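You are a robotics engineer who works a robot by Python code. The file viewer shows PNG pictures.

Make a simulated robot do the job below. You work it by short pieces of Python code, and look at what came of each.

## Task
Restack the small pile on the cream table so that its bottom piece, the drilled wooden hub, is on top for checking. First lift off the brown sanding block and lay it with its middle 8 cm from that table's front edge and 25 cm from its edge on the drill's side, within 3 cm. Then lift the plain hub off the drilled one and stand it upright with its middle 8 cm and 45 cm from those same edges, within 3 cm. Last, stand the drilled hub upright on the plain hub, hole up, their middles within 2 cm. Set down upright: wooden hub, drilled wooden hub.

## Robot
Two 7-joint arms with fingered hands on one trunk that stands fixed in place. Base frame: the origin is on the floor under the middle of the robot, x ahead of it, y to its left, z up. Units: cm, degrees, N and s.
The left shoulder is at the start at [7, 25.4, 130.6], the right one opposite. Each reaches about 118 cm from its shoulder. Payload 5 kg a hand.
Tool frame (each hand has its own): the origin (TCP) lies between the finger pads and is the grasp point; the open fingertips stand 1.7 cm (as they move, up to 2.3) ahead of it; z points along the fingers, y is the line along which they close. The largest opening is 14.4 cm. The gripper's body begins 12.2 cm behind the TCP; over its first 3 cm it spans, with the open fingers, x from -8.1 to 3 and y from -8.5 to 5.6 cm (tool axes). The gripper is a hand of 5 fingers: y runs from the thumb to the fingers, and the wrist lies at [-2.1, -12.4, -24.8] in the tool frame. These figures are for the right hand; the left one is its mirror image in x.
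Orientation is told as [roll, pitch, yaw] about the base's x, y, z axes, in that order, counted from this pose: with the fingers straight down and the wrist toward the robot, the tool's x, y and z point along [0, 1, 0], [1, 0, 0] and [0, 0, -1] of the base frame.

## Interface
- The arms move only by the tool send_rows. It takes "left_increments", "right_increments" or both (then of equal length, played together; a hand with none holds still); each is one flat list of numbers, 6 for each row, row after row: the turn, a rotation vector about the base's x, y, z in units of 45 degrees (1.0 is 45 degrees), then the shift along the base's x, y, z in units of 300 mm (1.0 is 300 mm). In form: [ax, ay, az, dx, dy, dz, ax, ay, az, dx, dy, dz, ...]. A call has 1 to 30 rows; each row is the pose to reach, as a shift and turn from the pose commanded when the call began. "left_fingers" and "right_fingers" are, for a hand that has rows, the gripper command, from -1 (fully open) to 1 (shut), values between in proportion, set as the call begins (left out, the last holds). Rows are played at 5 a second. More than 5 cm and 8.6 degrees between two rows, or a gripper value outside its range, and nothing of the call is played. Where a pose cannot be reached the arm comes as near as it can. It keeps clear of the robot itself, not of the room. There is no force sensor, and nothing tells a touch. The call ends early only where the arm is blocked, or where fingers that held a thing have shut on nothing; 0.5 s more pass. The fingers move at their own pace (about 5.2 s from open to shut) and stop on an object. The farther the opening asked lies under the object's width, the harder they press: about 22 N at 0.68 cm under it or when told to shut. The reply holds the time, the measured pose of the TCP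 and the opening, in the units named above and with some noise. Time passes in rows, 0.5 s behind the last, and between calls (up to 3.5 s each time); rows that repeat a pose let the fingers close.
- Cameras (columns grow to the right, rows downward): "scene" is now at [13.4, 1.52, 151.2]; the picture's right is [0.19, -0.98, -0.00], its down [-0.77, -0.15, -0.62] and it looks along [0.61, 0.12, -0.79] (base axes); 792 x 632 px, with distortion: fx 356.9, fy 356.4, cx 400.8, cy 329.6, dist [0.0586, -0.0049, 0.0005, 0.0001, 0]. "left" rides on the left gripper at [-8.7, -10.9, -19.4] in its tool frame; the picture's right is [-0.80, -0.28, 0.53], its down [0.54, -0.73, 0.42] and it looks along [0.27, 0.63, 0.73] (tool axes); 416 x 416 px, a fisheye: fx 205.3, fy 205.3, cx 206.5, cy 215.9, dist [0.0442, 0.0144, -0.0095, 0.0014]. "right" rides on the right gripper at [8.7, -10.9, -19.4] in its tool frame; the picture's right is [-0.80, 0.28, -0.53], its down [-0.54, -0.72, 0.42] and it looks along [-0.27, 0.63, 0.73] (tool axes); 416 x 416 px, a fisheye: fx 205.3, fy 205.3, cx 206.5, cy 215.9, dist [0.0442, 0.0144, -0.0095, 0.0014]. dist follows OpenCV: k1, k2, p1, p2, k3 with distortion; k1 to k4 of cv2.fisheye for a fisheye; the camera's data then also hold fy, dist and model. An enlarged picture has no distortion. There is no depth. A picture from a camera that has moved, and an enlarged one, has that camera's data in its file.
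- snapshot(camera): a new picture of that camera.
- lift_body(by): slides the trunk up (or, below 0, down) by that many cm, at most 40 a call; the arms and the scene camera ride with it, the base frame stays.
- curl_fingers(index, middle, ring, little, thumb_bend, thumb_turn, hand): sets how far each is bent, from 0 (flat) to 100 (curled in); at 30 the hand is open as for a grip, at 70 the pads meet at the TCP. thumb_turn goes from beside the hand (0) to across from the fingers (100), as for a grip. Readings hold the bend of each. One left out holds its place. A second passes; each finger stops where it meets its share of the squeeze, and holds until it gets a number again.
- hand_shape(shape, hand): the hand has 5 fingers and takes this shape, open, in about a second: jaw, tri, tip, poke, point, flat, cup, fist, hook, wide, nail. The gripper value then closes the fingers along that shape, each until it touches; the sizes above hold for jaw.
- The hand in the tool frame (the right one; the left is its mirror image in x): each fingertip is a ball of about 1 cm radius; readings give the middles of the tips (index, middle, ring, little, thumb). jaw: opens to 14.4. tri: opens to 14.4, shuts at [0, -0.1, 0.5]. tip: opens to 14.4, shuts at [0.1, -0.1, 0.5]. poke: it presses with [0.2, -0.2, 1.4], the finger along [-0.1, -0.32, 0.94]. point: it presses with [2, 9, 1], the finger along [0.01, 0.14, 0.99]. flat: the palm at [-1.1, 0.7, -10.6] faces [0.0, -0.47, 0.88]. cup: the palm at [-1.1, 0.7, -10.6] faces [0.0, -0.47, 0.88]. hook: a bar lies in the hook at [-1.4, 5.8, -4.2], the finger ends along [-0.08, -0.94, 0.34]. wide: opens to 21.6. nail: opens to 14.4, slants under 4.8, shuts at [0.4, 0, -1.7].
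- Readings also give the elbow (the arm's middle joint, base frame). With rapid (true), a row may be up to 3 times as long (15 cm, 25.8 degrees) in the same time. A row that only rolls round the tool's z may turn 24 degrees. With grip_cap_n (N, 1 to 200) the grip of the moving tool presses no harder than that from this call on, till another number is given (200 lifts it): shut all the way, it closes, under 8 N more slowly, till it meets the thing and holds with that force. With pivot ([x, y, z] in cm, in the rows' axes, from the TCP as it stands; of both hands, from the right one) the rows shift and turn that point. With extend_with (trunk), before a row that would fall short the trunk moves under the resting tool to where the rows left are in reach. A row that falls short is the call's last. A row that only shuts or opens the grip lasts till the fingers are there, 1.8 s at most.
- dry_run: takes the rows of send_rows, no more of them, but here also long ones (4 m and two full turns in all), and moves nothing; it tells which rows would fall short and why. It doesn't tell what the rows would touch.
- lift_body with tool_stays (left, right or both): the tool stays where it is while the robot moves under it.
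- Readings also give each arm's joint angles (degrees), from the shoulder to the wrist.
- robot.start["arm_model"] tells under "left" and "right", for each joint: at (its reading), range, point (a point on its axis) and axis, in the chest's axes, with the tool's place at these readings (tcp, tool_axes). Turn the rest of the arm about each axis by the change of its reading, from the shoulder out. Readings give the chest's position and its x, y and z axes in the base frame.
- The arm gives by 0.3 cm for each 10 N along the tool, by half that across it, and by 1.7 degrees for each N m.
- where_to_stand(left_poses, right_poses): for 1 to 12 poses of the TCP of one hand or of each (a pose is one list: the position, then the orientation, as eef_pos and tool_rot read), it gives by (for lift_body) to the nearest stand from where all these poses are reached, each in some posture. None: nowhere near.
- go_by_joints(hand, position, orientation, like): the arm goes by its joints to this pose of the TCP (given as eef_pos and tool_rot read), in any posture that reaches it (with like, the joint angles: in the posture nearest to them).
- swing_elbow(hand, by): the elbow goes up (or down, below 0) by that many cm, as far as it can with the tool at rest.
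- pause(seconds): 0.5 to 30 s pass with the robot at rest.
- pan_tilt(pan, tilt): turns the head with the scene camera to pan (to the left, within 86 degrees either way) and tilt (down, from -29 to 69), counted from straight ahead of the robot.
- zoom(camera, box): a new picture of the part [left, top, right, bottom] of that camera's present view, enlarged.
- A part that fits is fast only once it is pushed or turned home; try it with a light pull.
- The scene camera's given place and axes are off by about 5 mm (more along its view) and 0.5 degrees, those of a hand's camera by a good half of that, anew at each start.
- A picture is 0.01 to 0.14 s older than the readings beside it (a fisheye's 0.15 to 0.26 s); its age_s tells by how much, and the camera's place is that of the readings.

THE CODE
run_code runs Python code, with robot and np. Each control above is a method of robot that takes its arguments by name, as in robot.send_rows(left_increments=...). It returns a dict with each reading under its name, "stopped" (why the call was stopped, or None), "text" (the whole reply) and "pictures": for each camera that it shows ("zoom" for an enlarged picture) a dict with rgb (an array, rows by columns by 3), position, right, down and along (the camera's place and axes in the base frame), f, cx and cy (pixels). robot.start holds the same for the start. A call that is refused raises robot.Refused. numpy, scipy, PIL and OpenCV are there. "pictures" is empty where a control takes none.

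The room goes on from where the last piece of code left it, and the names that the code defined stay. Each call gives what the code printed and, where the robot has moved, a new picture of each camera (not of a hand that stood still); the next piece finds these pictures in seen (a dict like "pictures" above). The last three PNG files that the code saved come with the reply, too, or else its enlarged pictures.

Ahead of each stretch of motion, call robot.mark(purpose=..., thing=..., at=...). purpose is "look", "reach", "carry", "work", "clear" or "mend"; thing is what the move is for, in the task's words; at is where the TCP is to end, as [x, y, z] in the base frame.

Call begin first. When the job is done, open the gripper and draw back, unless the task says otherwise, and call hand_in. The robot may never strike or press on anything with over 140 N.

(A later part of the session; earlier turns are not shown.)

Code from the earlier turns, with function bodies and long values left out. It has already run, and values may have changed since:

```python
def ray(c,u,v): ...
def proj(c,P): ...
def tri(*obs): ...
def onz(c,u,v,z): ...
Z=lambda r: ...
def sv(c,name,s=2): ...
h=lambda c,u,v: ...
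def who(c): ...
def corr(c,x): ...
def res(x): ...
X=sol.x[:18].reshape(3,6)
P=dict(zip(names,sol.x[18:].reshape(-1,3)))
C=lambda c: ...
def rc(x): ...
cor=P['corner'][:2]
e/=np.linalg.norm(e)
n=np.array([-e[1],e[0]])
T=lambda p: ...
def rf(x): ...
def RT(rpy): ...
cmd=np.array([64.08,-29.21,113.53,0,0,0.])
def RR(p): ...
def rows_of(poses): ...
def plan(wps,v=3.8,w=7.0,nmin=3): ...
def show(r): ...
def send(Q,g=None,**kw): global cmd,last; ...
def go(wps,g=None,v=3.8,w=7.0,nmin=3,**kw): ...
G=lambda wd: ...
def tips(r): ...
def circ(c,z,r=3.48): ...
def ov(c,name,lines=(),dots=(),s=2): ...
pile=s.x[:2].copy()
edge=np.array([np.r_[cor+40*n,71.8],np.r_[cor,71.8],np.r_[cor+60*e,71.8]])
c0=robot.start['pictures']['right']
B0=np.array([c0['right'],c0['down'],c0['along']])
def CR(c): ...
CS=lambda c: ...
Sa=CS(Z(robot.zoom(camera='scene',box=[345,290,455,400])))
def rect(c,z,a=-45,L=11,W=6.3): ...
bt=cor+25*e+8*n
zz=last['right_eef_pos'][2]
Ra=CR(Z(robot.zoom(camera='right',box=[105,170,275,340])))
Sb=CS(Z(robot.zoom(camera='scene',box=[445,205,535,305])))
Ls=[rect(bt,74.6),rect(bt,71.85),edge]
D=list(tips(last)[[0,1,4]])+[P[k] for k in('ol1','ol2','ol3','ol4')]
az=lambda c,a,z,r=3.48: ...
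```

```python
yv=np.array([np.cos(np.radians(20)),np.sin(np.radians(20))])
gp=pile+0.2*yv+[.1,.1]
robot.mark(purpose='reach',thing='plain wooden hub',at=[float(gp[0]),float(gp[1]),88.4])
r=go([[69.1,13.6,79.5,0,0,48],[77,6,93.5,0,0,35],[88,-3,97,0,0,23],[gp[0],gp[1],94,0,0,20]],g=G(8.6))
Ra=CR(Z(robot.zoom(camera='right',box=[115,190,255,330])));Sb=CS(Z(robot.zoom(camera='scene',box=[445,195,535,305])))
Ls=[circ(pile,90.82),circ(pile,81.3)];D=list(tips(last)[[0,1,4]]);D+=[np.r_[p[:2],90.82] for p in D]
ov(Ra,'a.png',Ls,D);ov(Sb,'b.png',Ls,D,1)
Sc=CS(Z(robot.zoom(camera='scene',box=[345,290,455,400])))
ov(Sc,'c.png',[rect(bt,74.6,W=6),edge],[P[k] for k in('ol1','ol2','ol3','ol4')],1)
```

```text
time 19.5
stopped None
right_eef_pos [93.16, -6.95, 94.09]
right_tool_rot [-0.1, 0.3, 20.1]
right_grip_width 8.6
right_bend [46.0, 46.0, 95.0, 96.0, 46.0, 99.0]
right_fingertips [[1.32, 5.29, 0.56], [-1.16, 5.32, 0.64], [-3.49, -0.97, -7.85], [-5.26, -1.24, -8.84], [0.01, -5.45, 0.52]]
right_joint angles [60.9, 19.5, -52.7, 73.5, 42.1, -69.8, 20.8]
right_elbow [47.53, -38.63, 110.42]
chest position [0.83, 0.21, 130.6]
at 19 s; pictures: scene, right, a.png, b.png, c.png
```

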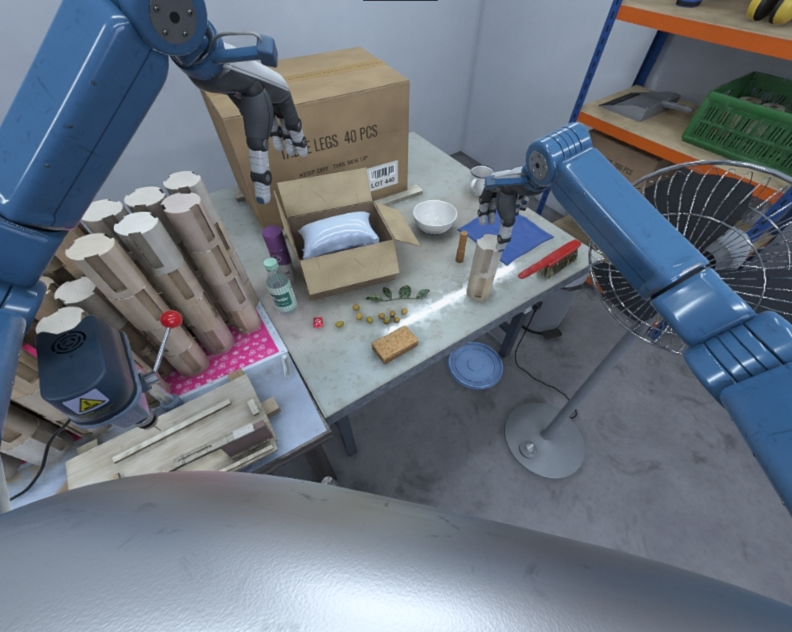

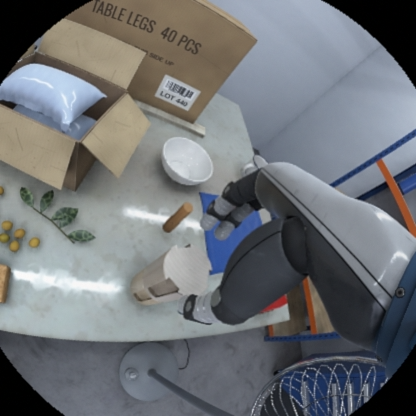

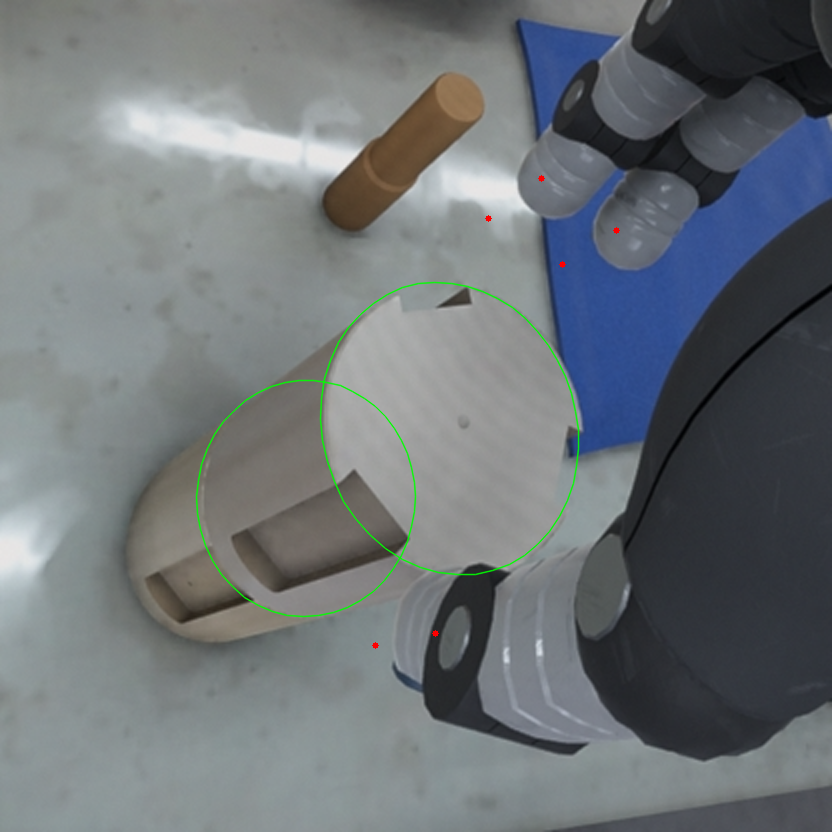

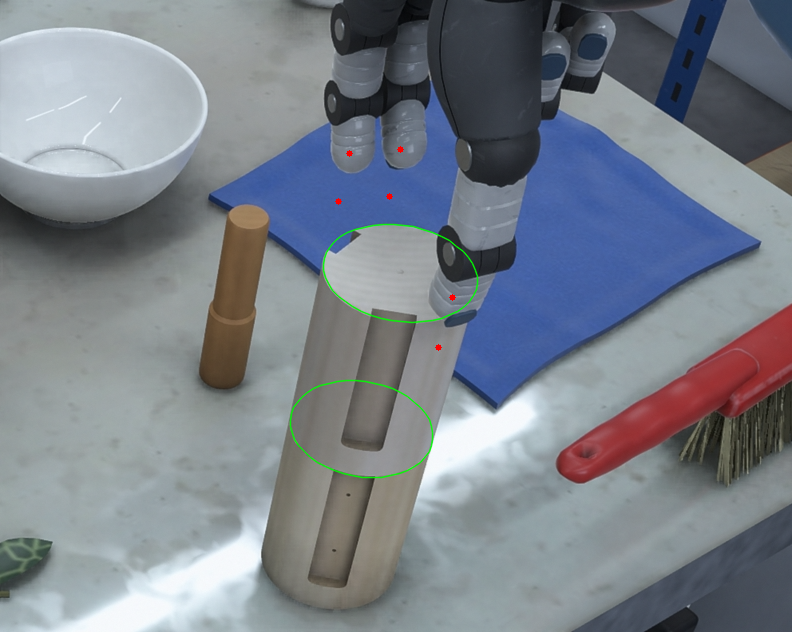

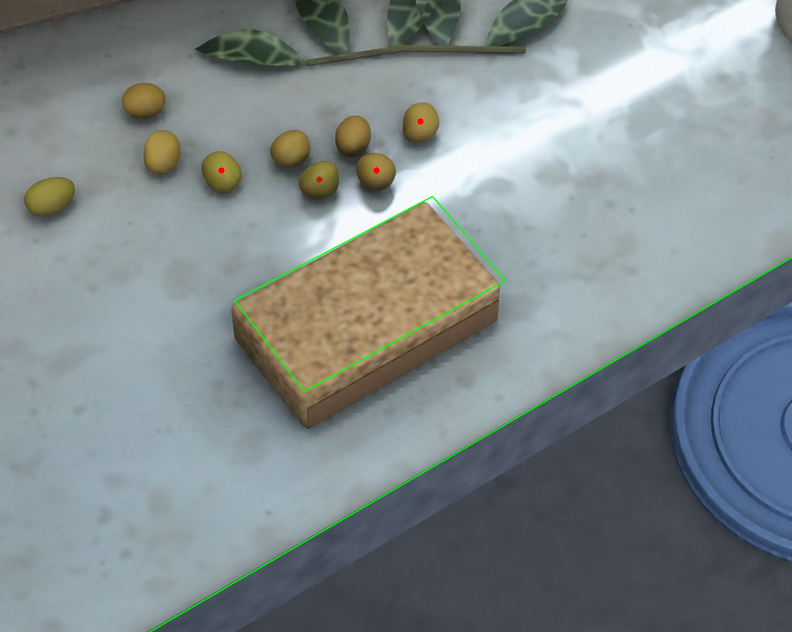

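```python
r=go([[gp[0],gp[1],88.3,0,0,20]],v=2.2)
r=send([cmd],g=1,grip_cap_n=15)
Ra=CR(Z(robot.zoom(camera='right',box=[115,190,265,340])));Sb=CS(Z(robot.zoom(camera='scene',box=[445,195,535,305])))
Ls=[circ(pile,90.82),circ(pile,81.3)];D=list(tips(last)[[0,1,4]])
ov(Ra,'a.png',Ls,D);ov(Sb,'b.png',Ls,D,2)
```

```text
time 21.0
stopped None
right_eef_pos [93.16, -6.89, 88.43]
right_tool_rot [0.0, -0.1, 19.9]
right_grip_width 8.6
right_bend [46.0, 46.0, 95.0, 96.0, 46.0, 99.0]
right_fingertips [[1.32, 5.29, 0.56], [-1.16, 5.32, 0.64], [-3.49, -0.97, -7.85], [-5.26, -1.24, -8.84], [0.01, -5.45, 0.52]]
right_joint angles [57.8, 19.1, -54.1, 71.2, 40.5, -64.8, 20.6]
right_elbow [46.19, -38.04, 108.35]
chest position [0.82, 0.19, 130.65]
time 23.1
stopped None
right_eef_pos [93.21, -6.94, 88.39]
right_tool_rot [0.0, -0.1, 19.9]
right_grip_width 5.87
right_bend [56.0, 57.0, 99.0, 100.0, 52.0, 100.0]
right_fingertips [[1.28, 3.61, 0.62], [-1.27, 3.38, 0.5], [-3.45, -0.91, -8.71], [-5.1, -0.98, -9.47], [-0.05, -4.96, 0.44]]
right_joint angles [57.8, 19.1, -54.1, 71.1, 40.5, -64.7, 20.5]
right_elbow [46.19, -38.04, 108.35]
chest position [0.83, 0.2, 130.65]
at 23 s; pictures: scene, right, a.png, b.png
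```

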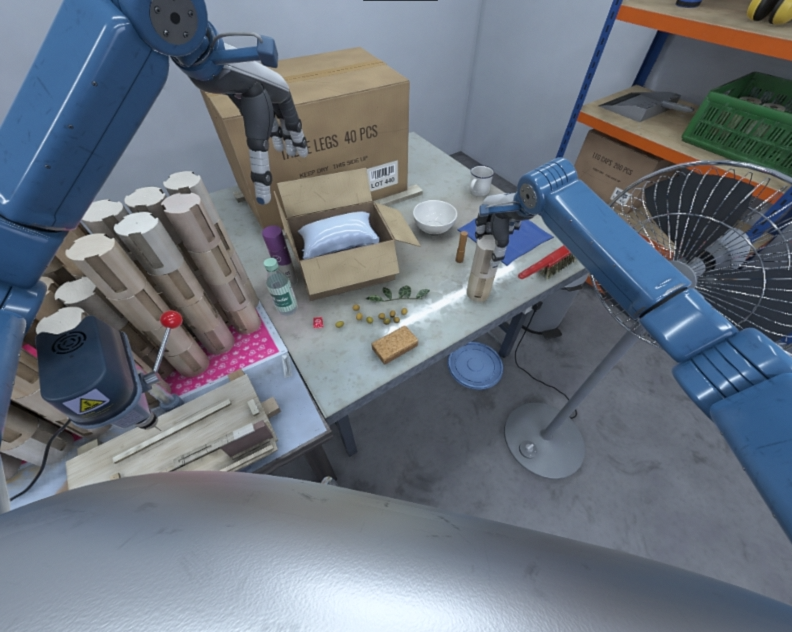

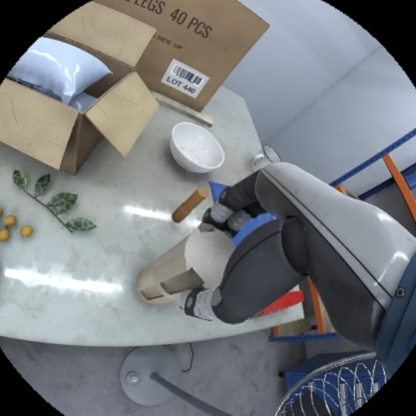

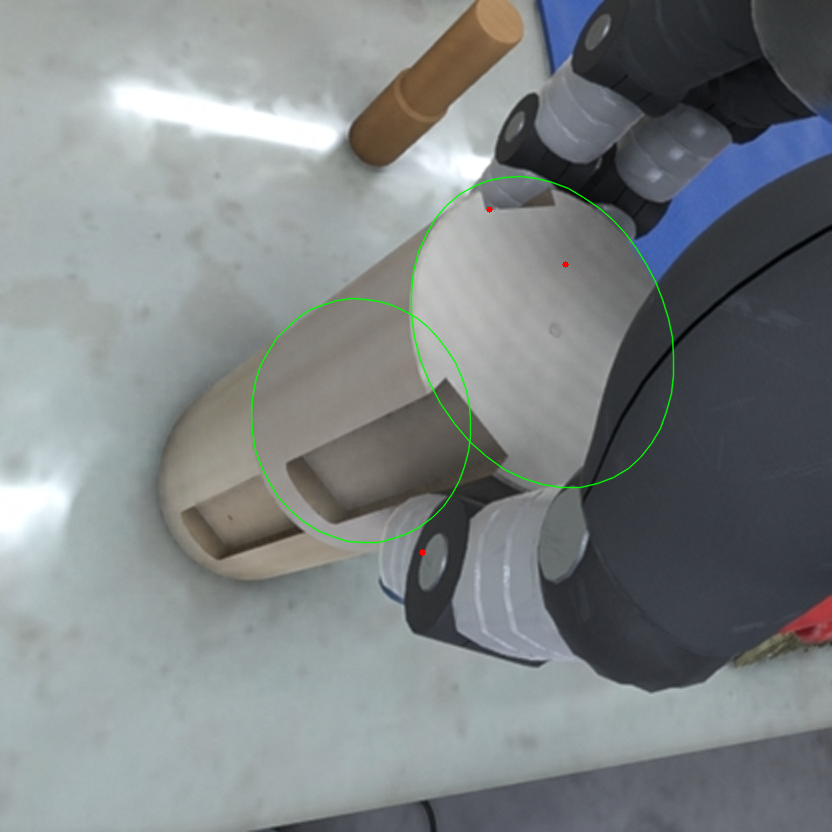

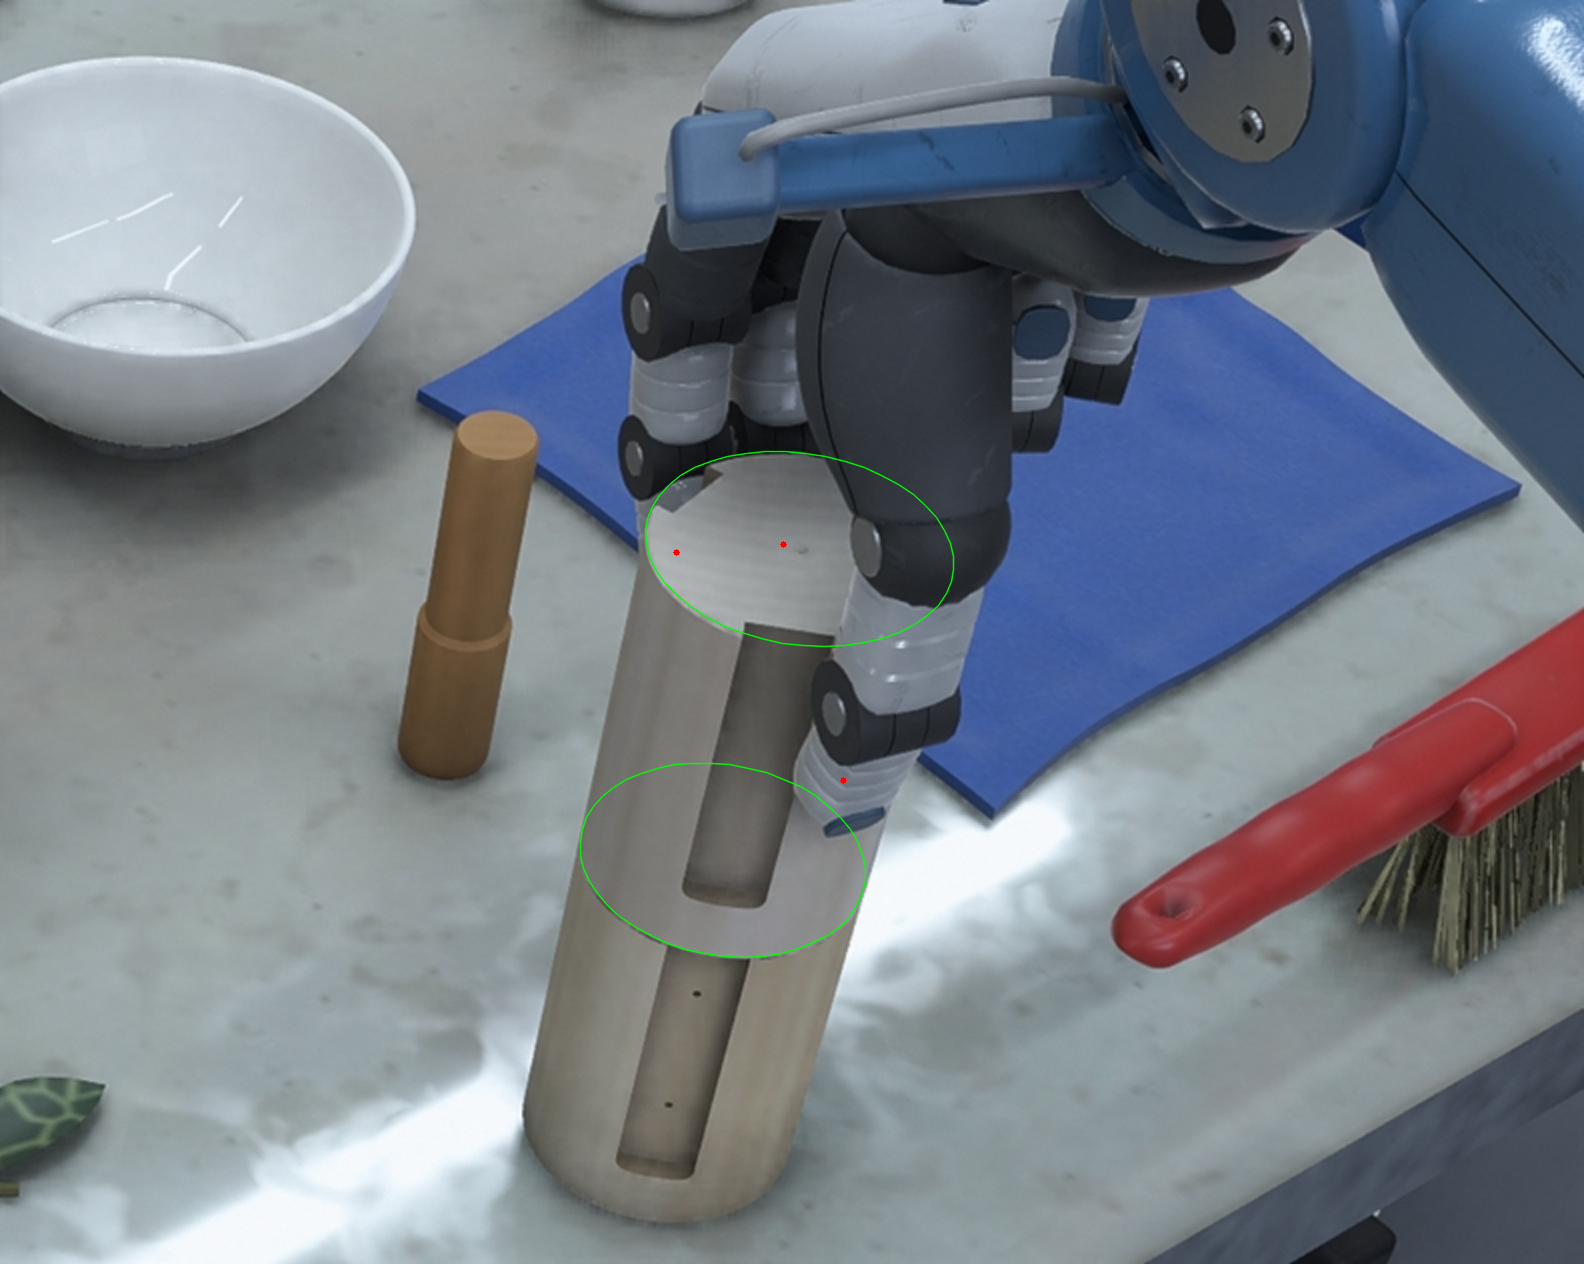

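```python
ht=cor+45*e+8*n
pp=ht+(gp-pile)+0.15*yv
robot.mark(purpose='carry',thing='plain wooden hub',at=[float(pp[0]),float(pp[1]),78.9])
mix=lambda a,b,t,z,yaw=20:[*(a+(b-a)*t),z,0,0,yaw]
r=go([mix(gp,pp,.03,90.8),mix(gp,pp,.5,91.8),mix(gp,pp,.95,88),mix(gp,pp,1,80.7)],v=2.2)
Ra=CR(Z(robot.zoom(camera='right',box=[115,190,265,340])));Sb=CS(Z(robot.zoom(camera='scene',box=[415,245,515,345])))
dz=last['right_eef_pos'][2]-88.39
Ls=[circ(ht,90.82+dz),circ(ht,81.3+dz),edge];D=list(tips(last)[[0,1,4]])
ov(Ra,'a.png',Ls,D);ov(Sb,'b.png',Ls,D,2)
```

```text
time 26.2
stopped None
right_eef_pos [83.03, -0.3, 80.76]
right_tool_rot [-0.1, 0.1, 20.1]
right_grip_width 5.87
right_bend [55.0, 57.0, 100.0, 100.0, 52.0, 100.0]
right_fingertips [[1.28, 3.61, 0.62], [-1.18, 3.43, 0.55], [-3.54, -0.72, -9.34], [-5.16, -0.78, -9.96], [-0.05, -4.96, 0.44]]
right_joint angles [48.9, 19.9, -58.9, 84.5, 30.3, -66.2, 33.7]
right_elbow [42.03, -38.66, 102.27]
chest position [0.8, 0.21, 130.55]
at 26 s; pictures: scene, right, a.png, b.png
```

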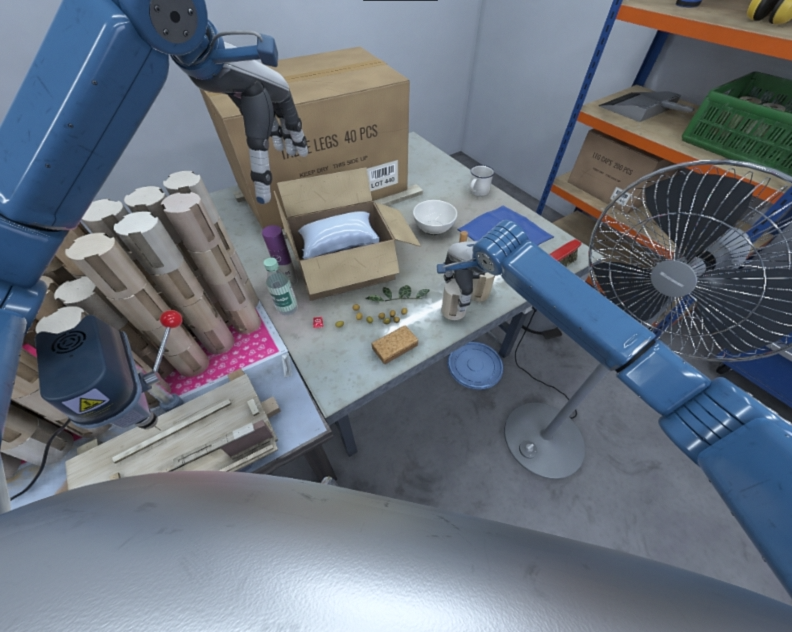

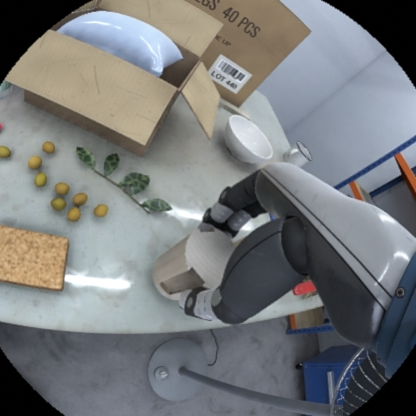

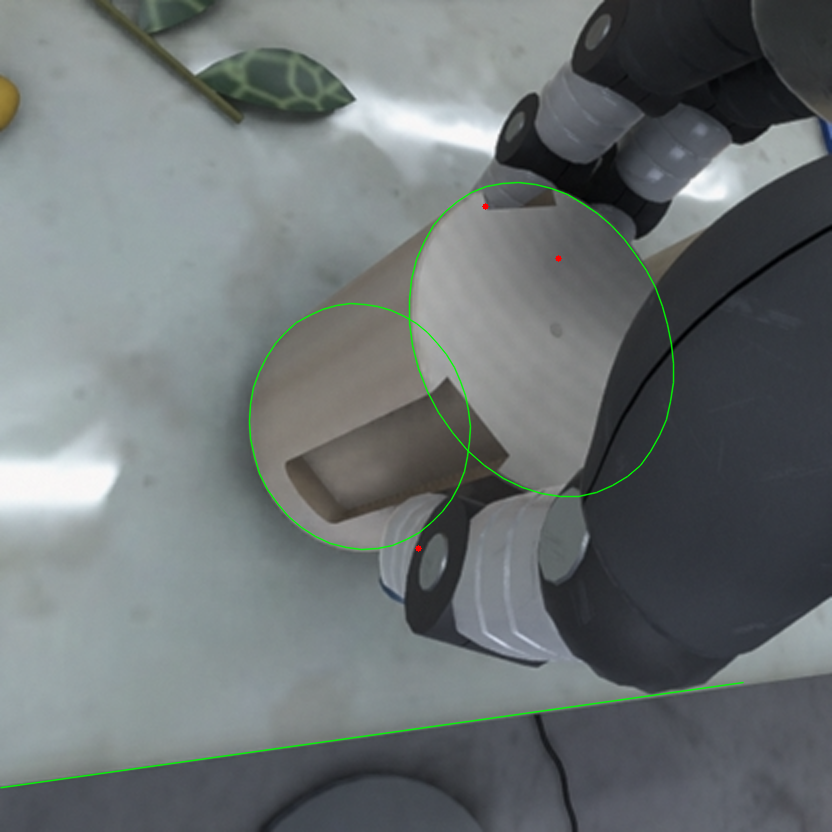

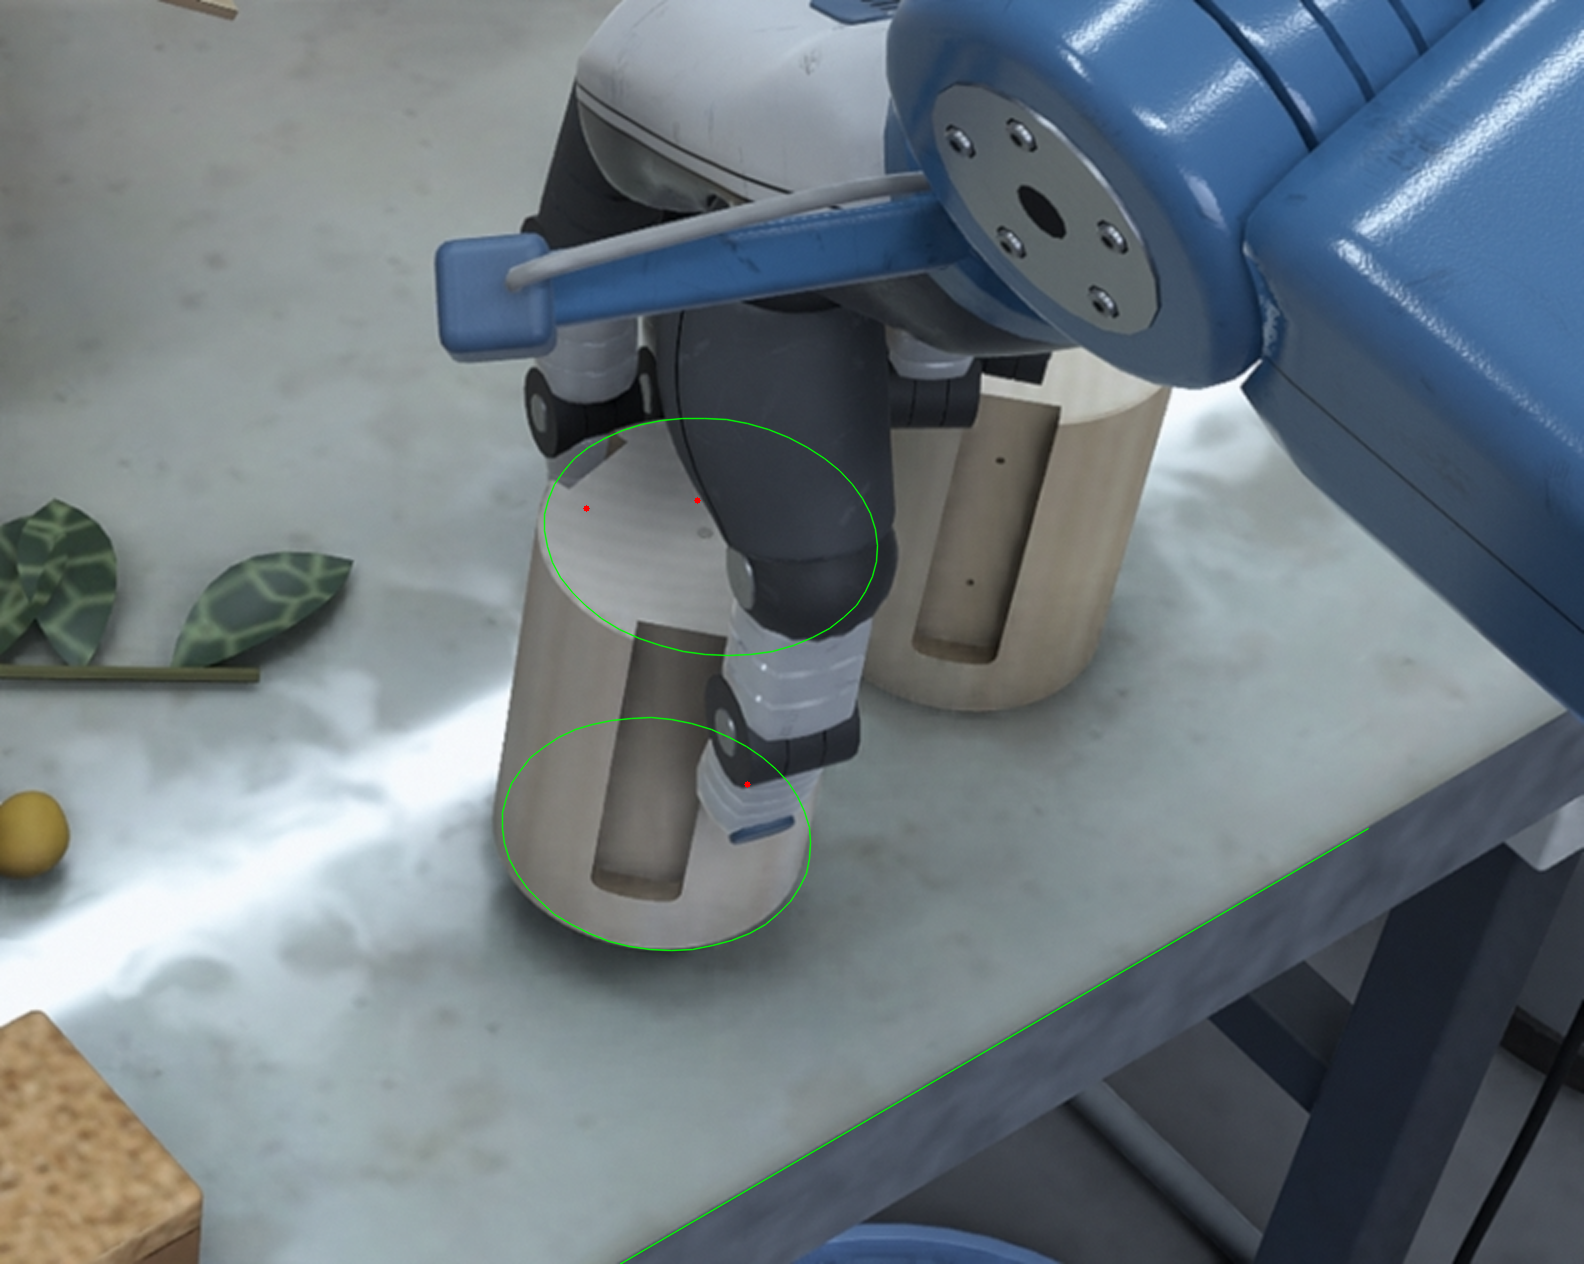

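```python
r=go([[pp[0],pp[1]-.05,78.75,0,0,20]],v=1.0)
robot.mark(purpose='clear',thing='plain wooden hub',at=[float(pp[0]),float(pp[1]),85])
r=send([cmd],g=G(9.4))
Ra=CR(Z(robot.zoom(camera='right',box=[115,190,265,340])));Sb=CS(Z(robot.zoom(camera='scene',box=[415,245,515,345])))
Ls=[circ(ht,81.35),circ(ht,71.85),circ(pile,71.85),edge];D=list(tips(last)[[0,1,4]])
ov(Ra,'a.png',Ls,D);ov(Sb,'b.png',Ls,D,1)
```

```text
time 27.1
stopped None
right_eef_pos [82.97, -0.43, 78.77]
right_tool_rot [-0.1, 0.0, 20.1]
right_grip_width 5.87
right_bend [56.0, 57.0, 100.0, 100.0, 52.0, 100.0]
right_fingertips [[1.28, 3.61, 0.62], [-1.18, 3.43, 0.55], [-3.54, -0.72, -9.34], [-5.16, -0.78, -9.96], [-0.05, -4.96, 0.44]]
right_joint angles [47.9, 19.7, -59.1, 83.3, 29.4, -64.5, 33.5]
right_elbow [41.77, -38.18, 101.45]
chest position [0.79, 0.22, 130.55]
time 28.8
stopped None
right_eef_pos [82.99, -0.47, 78.74]
right_tool_rot [-0.1, 0.0, 20.1]
right_grip_width 9.67
right_bend [44.0, 44.0, 95.0, 97.0, 43.0, 99.0]
right_fingertips [[1.33, 5.75, 0.59], [-1.11, 5.7, 0.62], [-3.49, -1.04, -7.91], [-5.16, -1.16, -8.9], [-0.02, -5.97, 0.35]]
right_joint angles [47.9, 19.7, -59.1, 83.2, 29.4, -64.4, 33.5]
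right_elbow [41.77, -38.18, 101.45]
chest position [0.71, 0.33, 130.47]
at 29 s; pictures: scene, right, a.png, b.png
```

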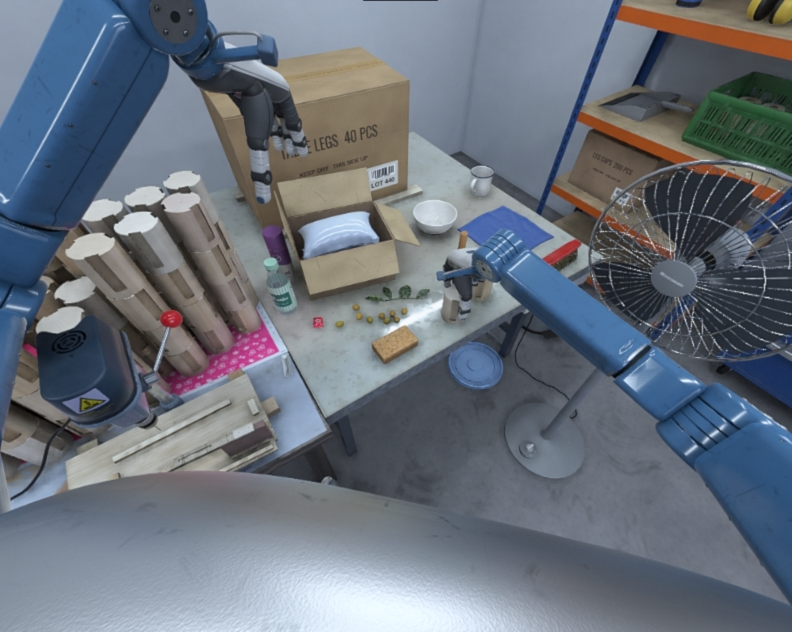

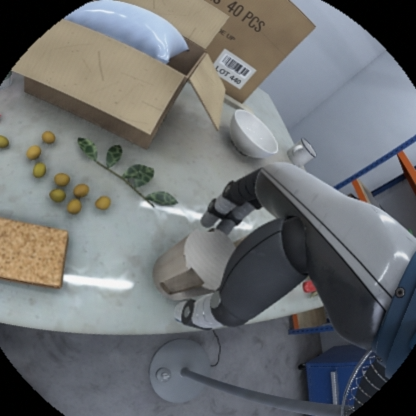

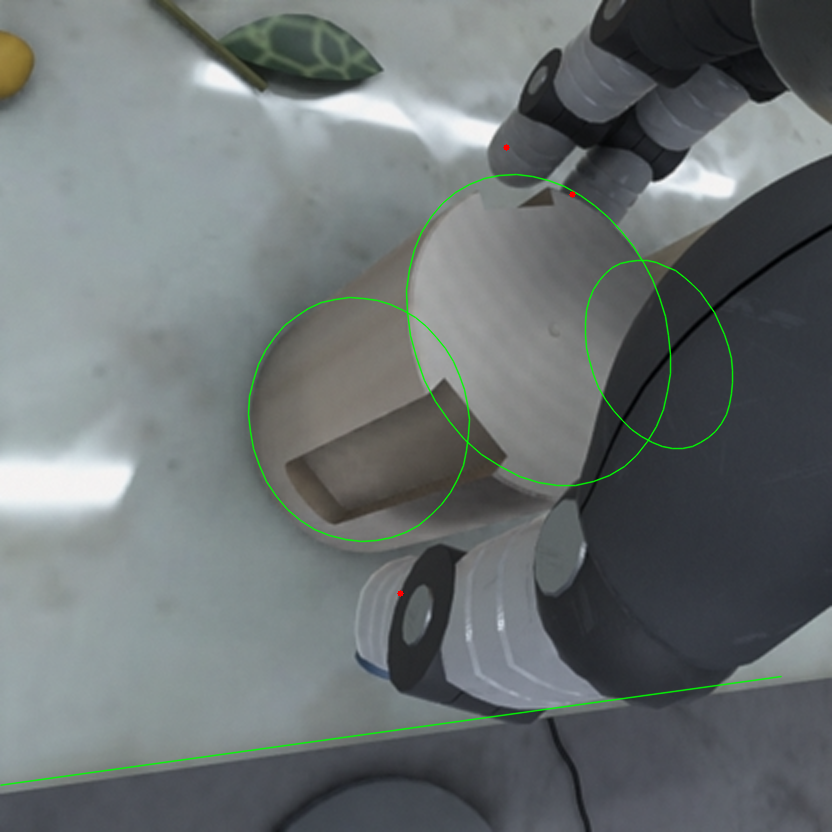

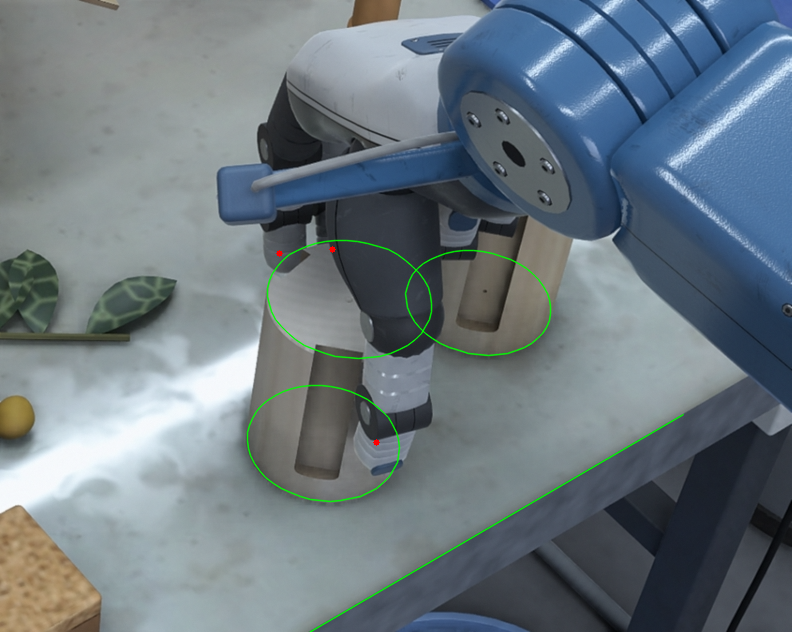

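```python
robot.mark(purpose='reach',thing='drilled wooden hub',at=[float(gp[0]),float(gp[1]),78.8])
r=go([mix(pp,gp,.01,83.3),mix(pp,gp,.45,86.5),mix(pp,gp,1,84.6)],v=2.8)
Ra=CR(Z(robot.zoom(camera='right',box=[60,180,260,380])));Sb=CS(Z(robot.zoom(camera='scene',box=[425,235,525,335])))
Ls=[circ(ht,81.35),circ(pile,81.35),circ(pile,71.85)];D=list(tips(last)[[0,1,4]]);D+=[np.r_[p[:2],81.35] for p in D]
ov(Ra,'a.png',Ls,D);ov(Sb,'b.png',Ls,D,2)
```

```text
time 31.2
stopped None
right_eef_pos [93.28, -6.98, 84.78]
right_tool_rot [-0.1, 0.1, 20.1]
right_grip_width 9.52
right_bend [44.0, 44.0, 95.0, 96.0, 44.0, 99.0]
right_fingertips [[1.33, 5.75, 0.59], [-1.11, 5.7, 0.62], [-3.49, -1.04, -7.91], [-5.12, -1.17, -8.78], [0.02, -5.93, 0.46]]
right_joint angles [56.3, 18.6, -55.0, 68.9, 39.8, -61.5, 20.2]
right_elbow [45.77, -37.56, 107.34]
chest position [0.76, 0.31, 130.45]
at 31 s; pictures: scene, right, a.png, b.png
```

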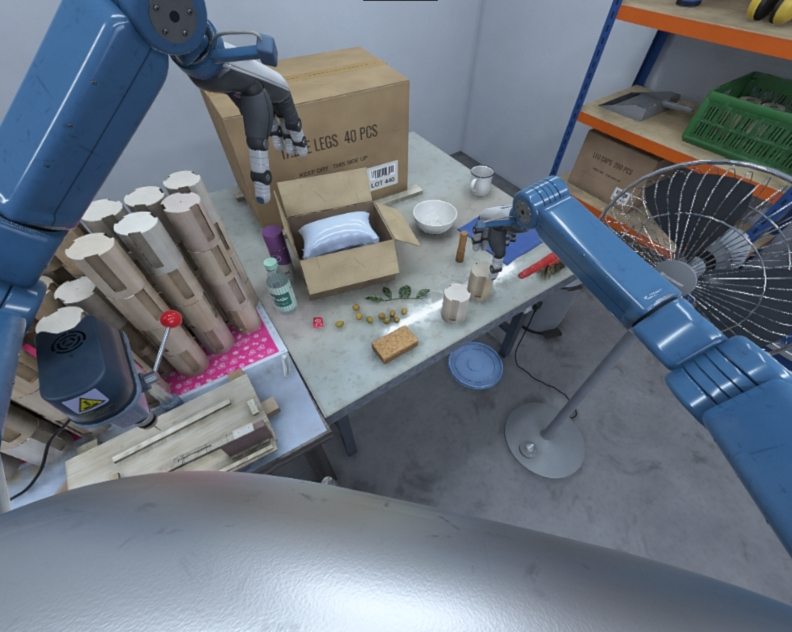

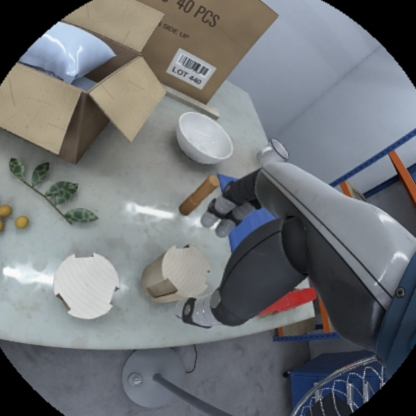

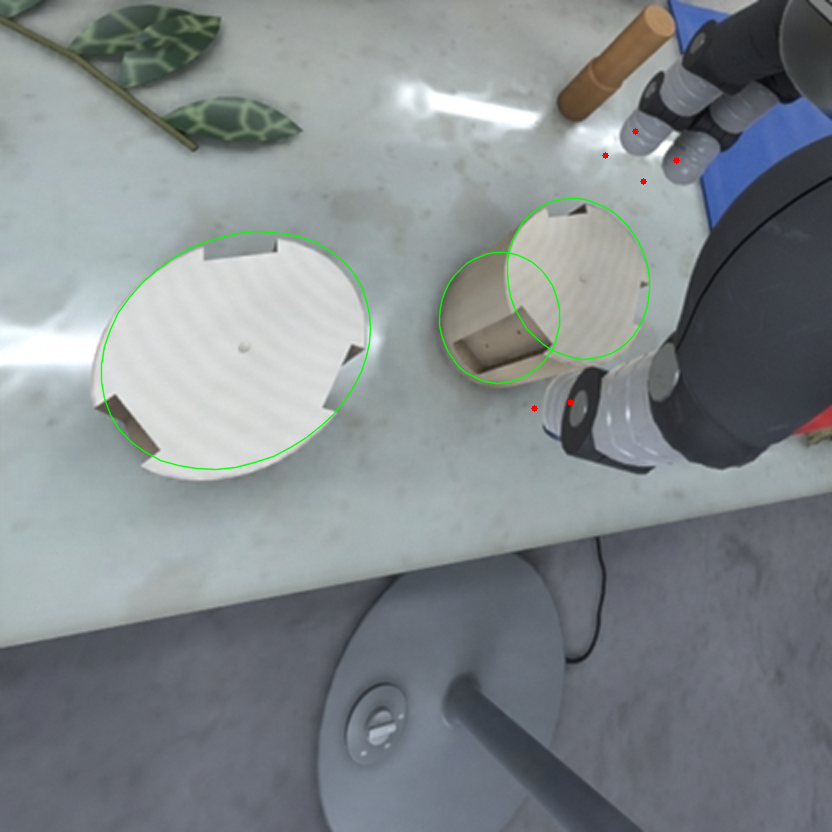

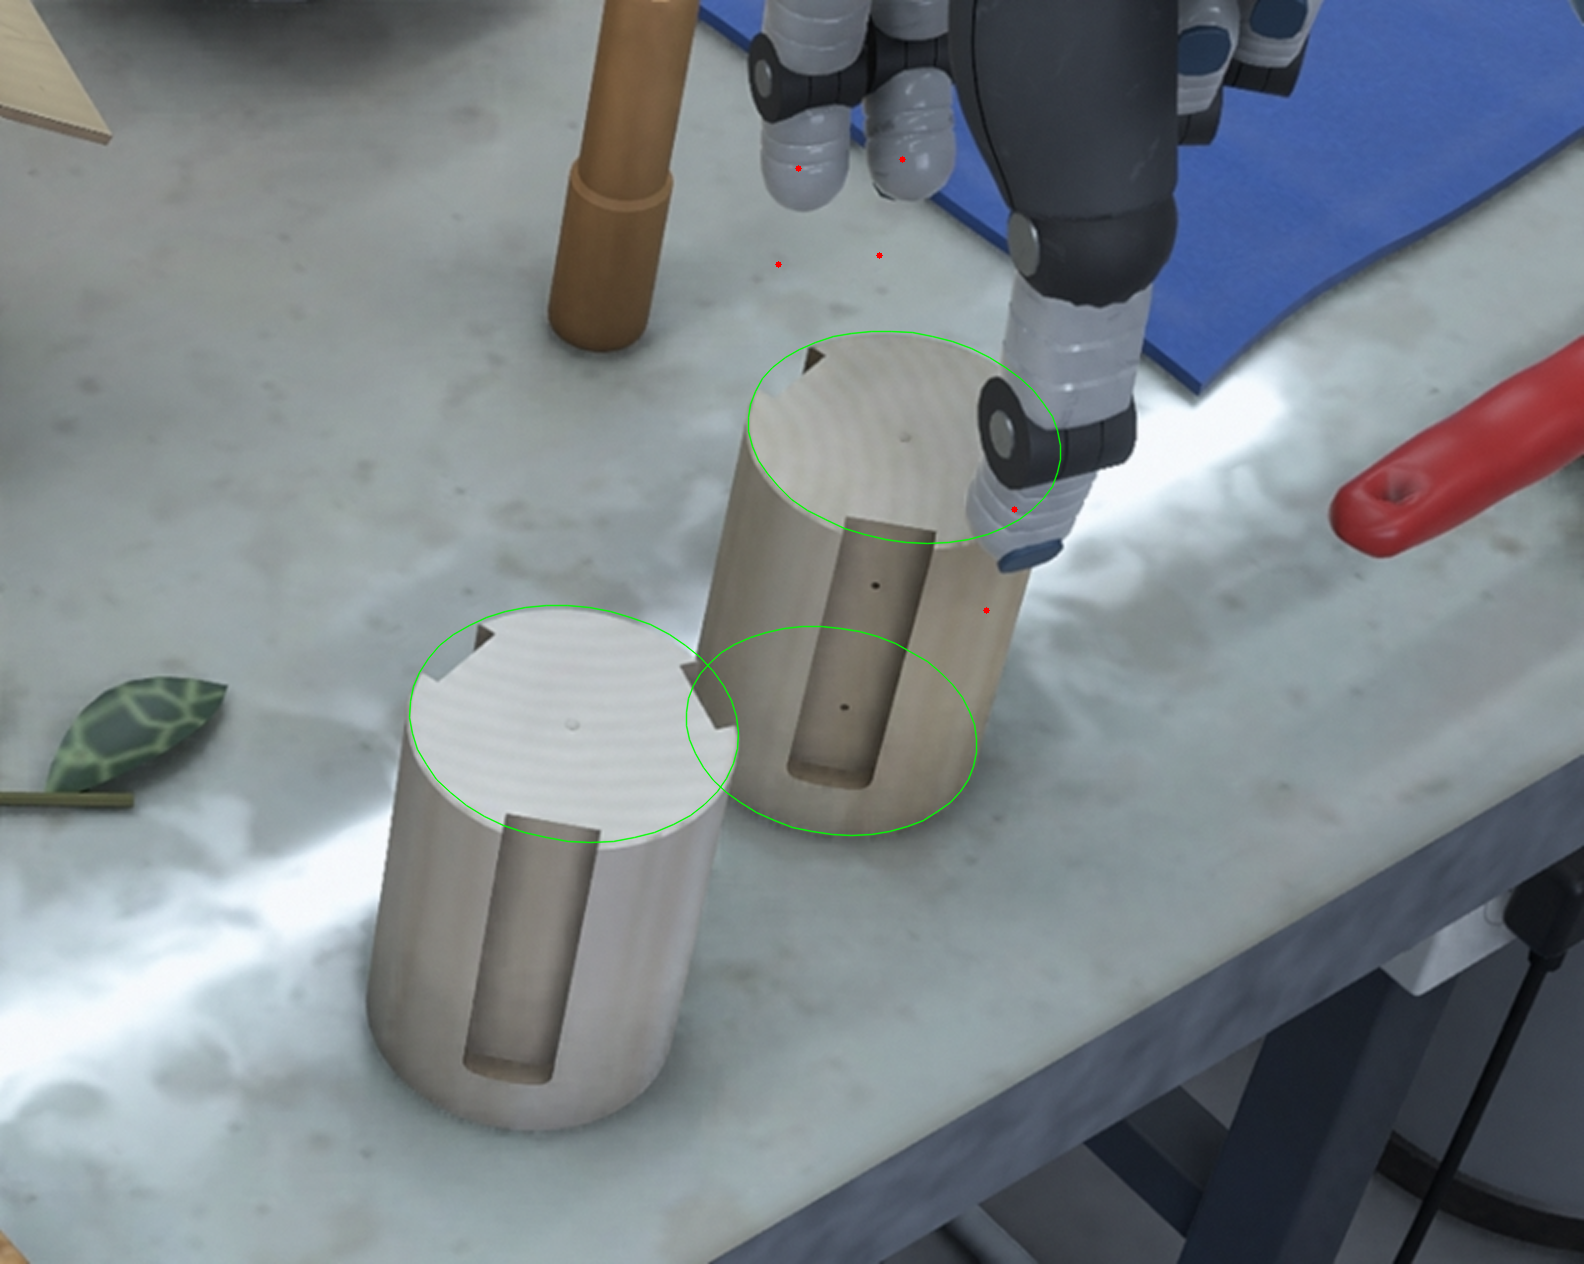

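```python
A=CR(Z(robot.zoom(camera='right',box=[140,232,220,312])));sv(A,'a.png',2)
B=CS(Z(robot.zoom(camera='scene',box=[40,160,270,390])));sv(B,'b.png',2)
Cc=Z(robot.zoom(camera='left',box=[60,270,250,415]));sv(Cc,'c.png',2)
print('plain top',tri(h(Ra,244,348),h(Sb,573,724)),'drilled top',tri(h(Ra,583,279),h(Sb,905,437)))
```

```text
plain top (array([82.37, -0.57, 81.51]), [0.05, 0.05]) drilled top (array([92.65, -7.01, 81.59]), [0.06, 0.06])
at 31 s; pictures: a.png, b.png, c.png
```

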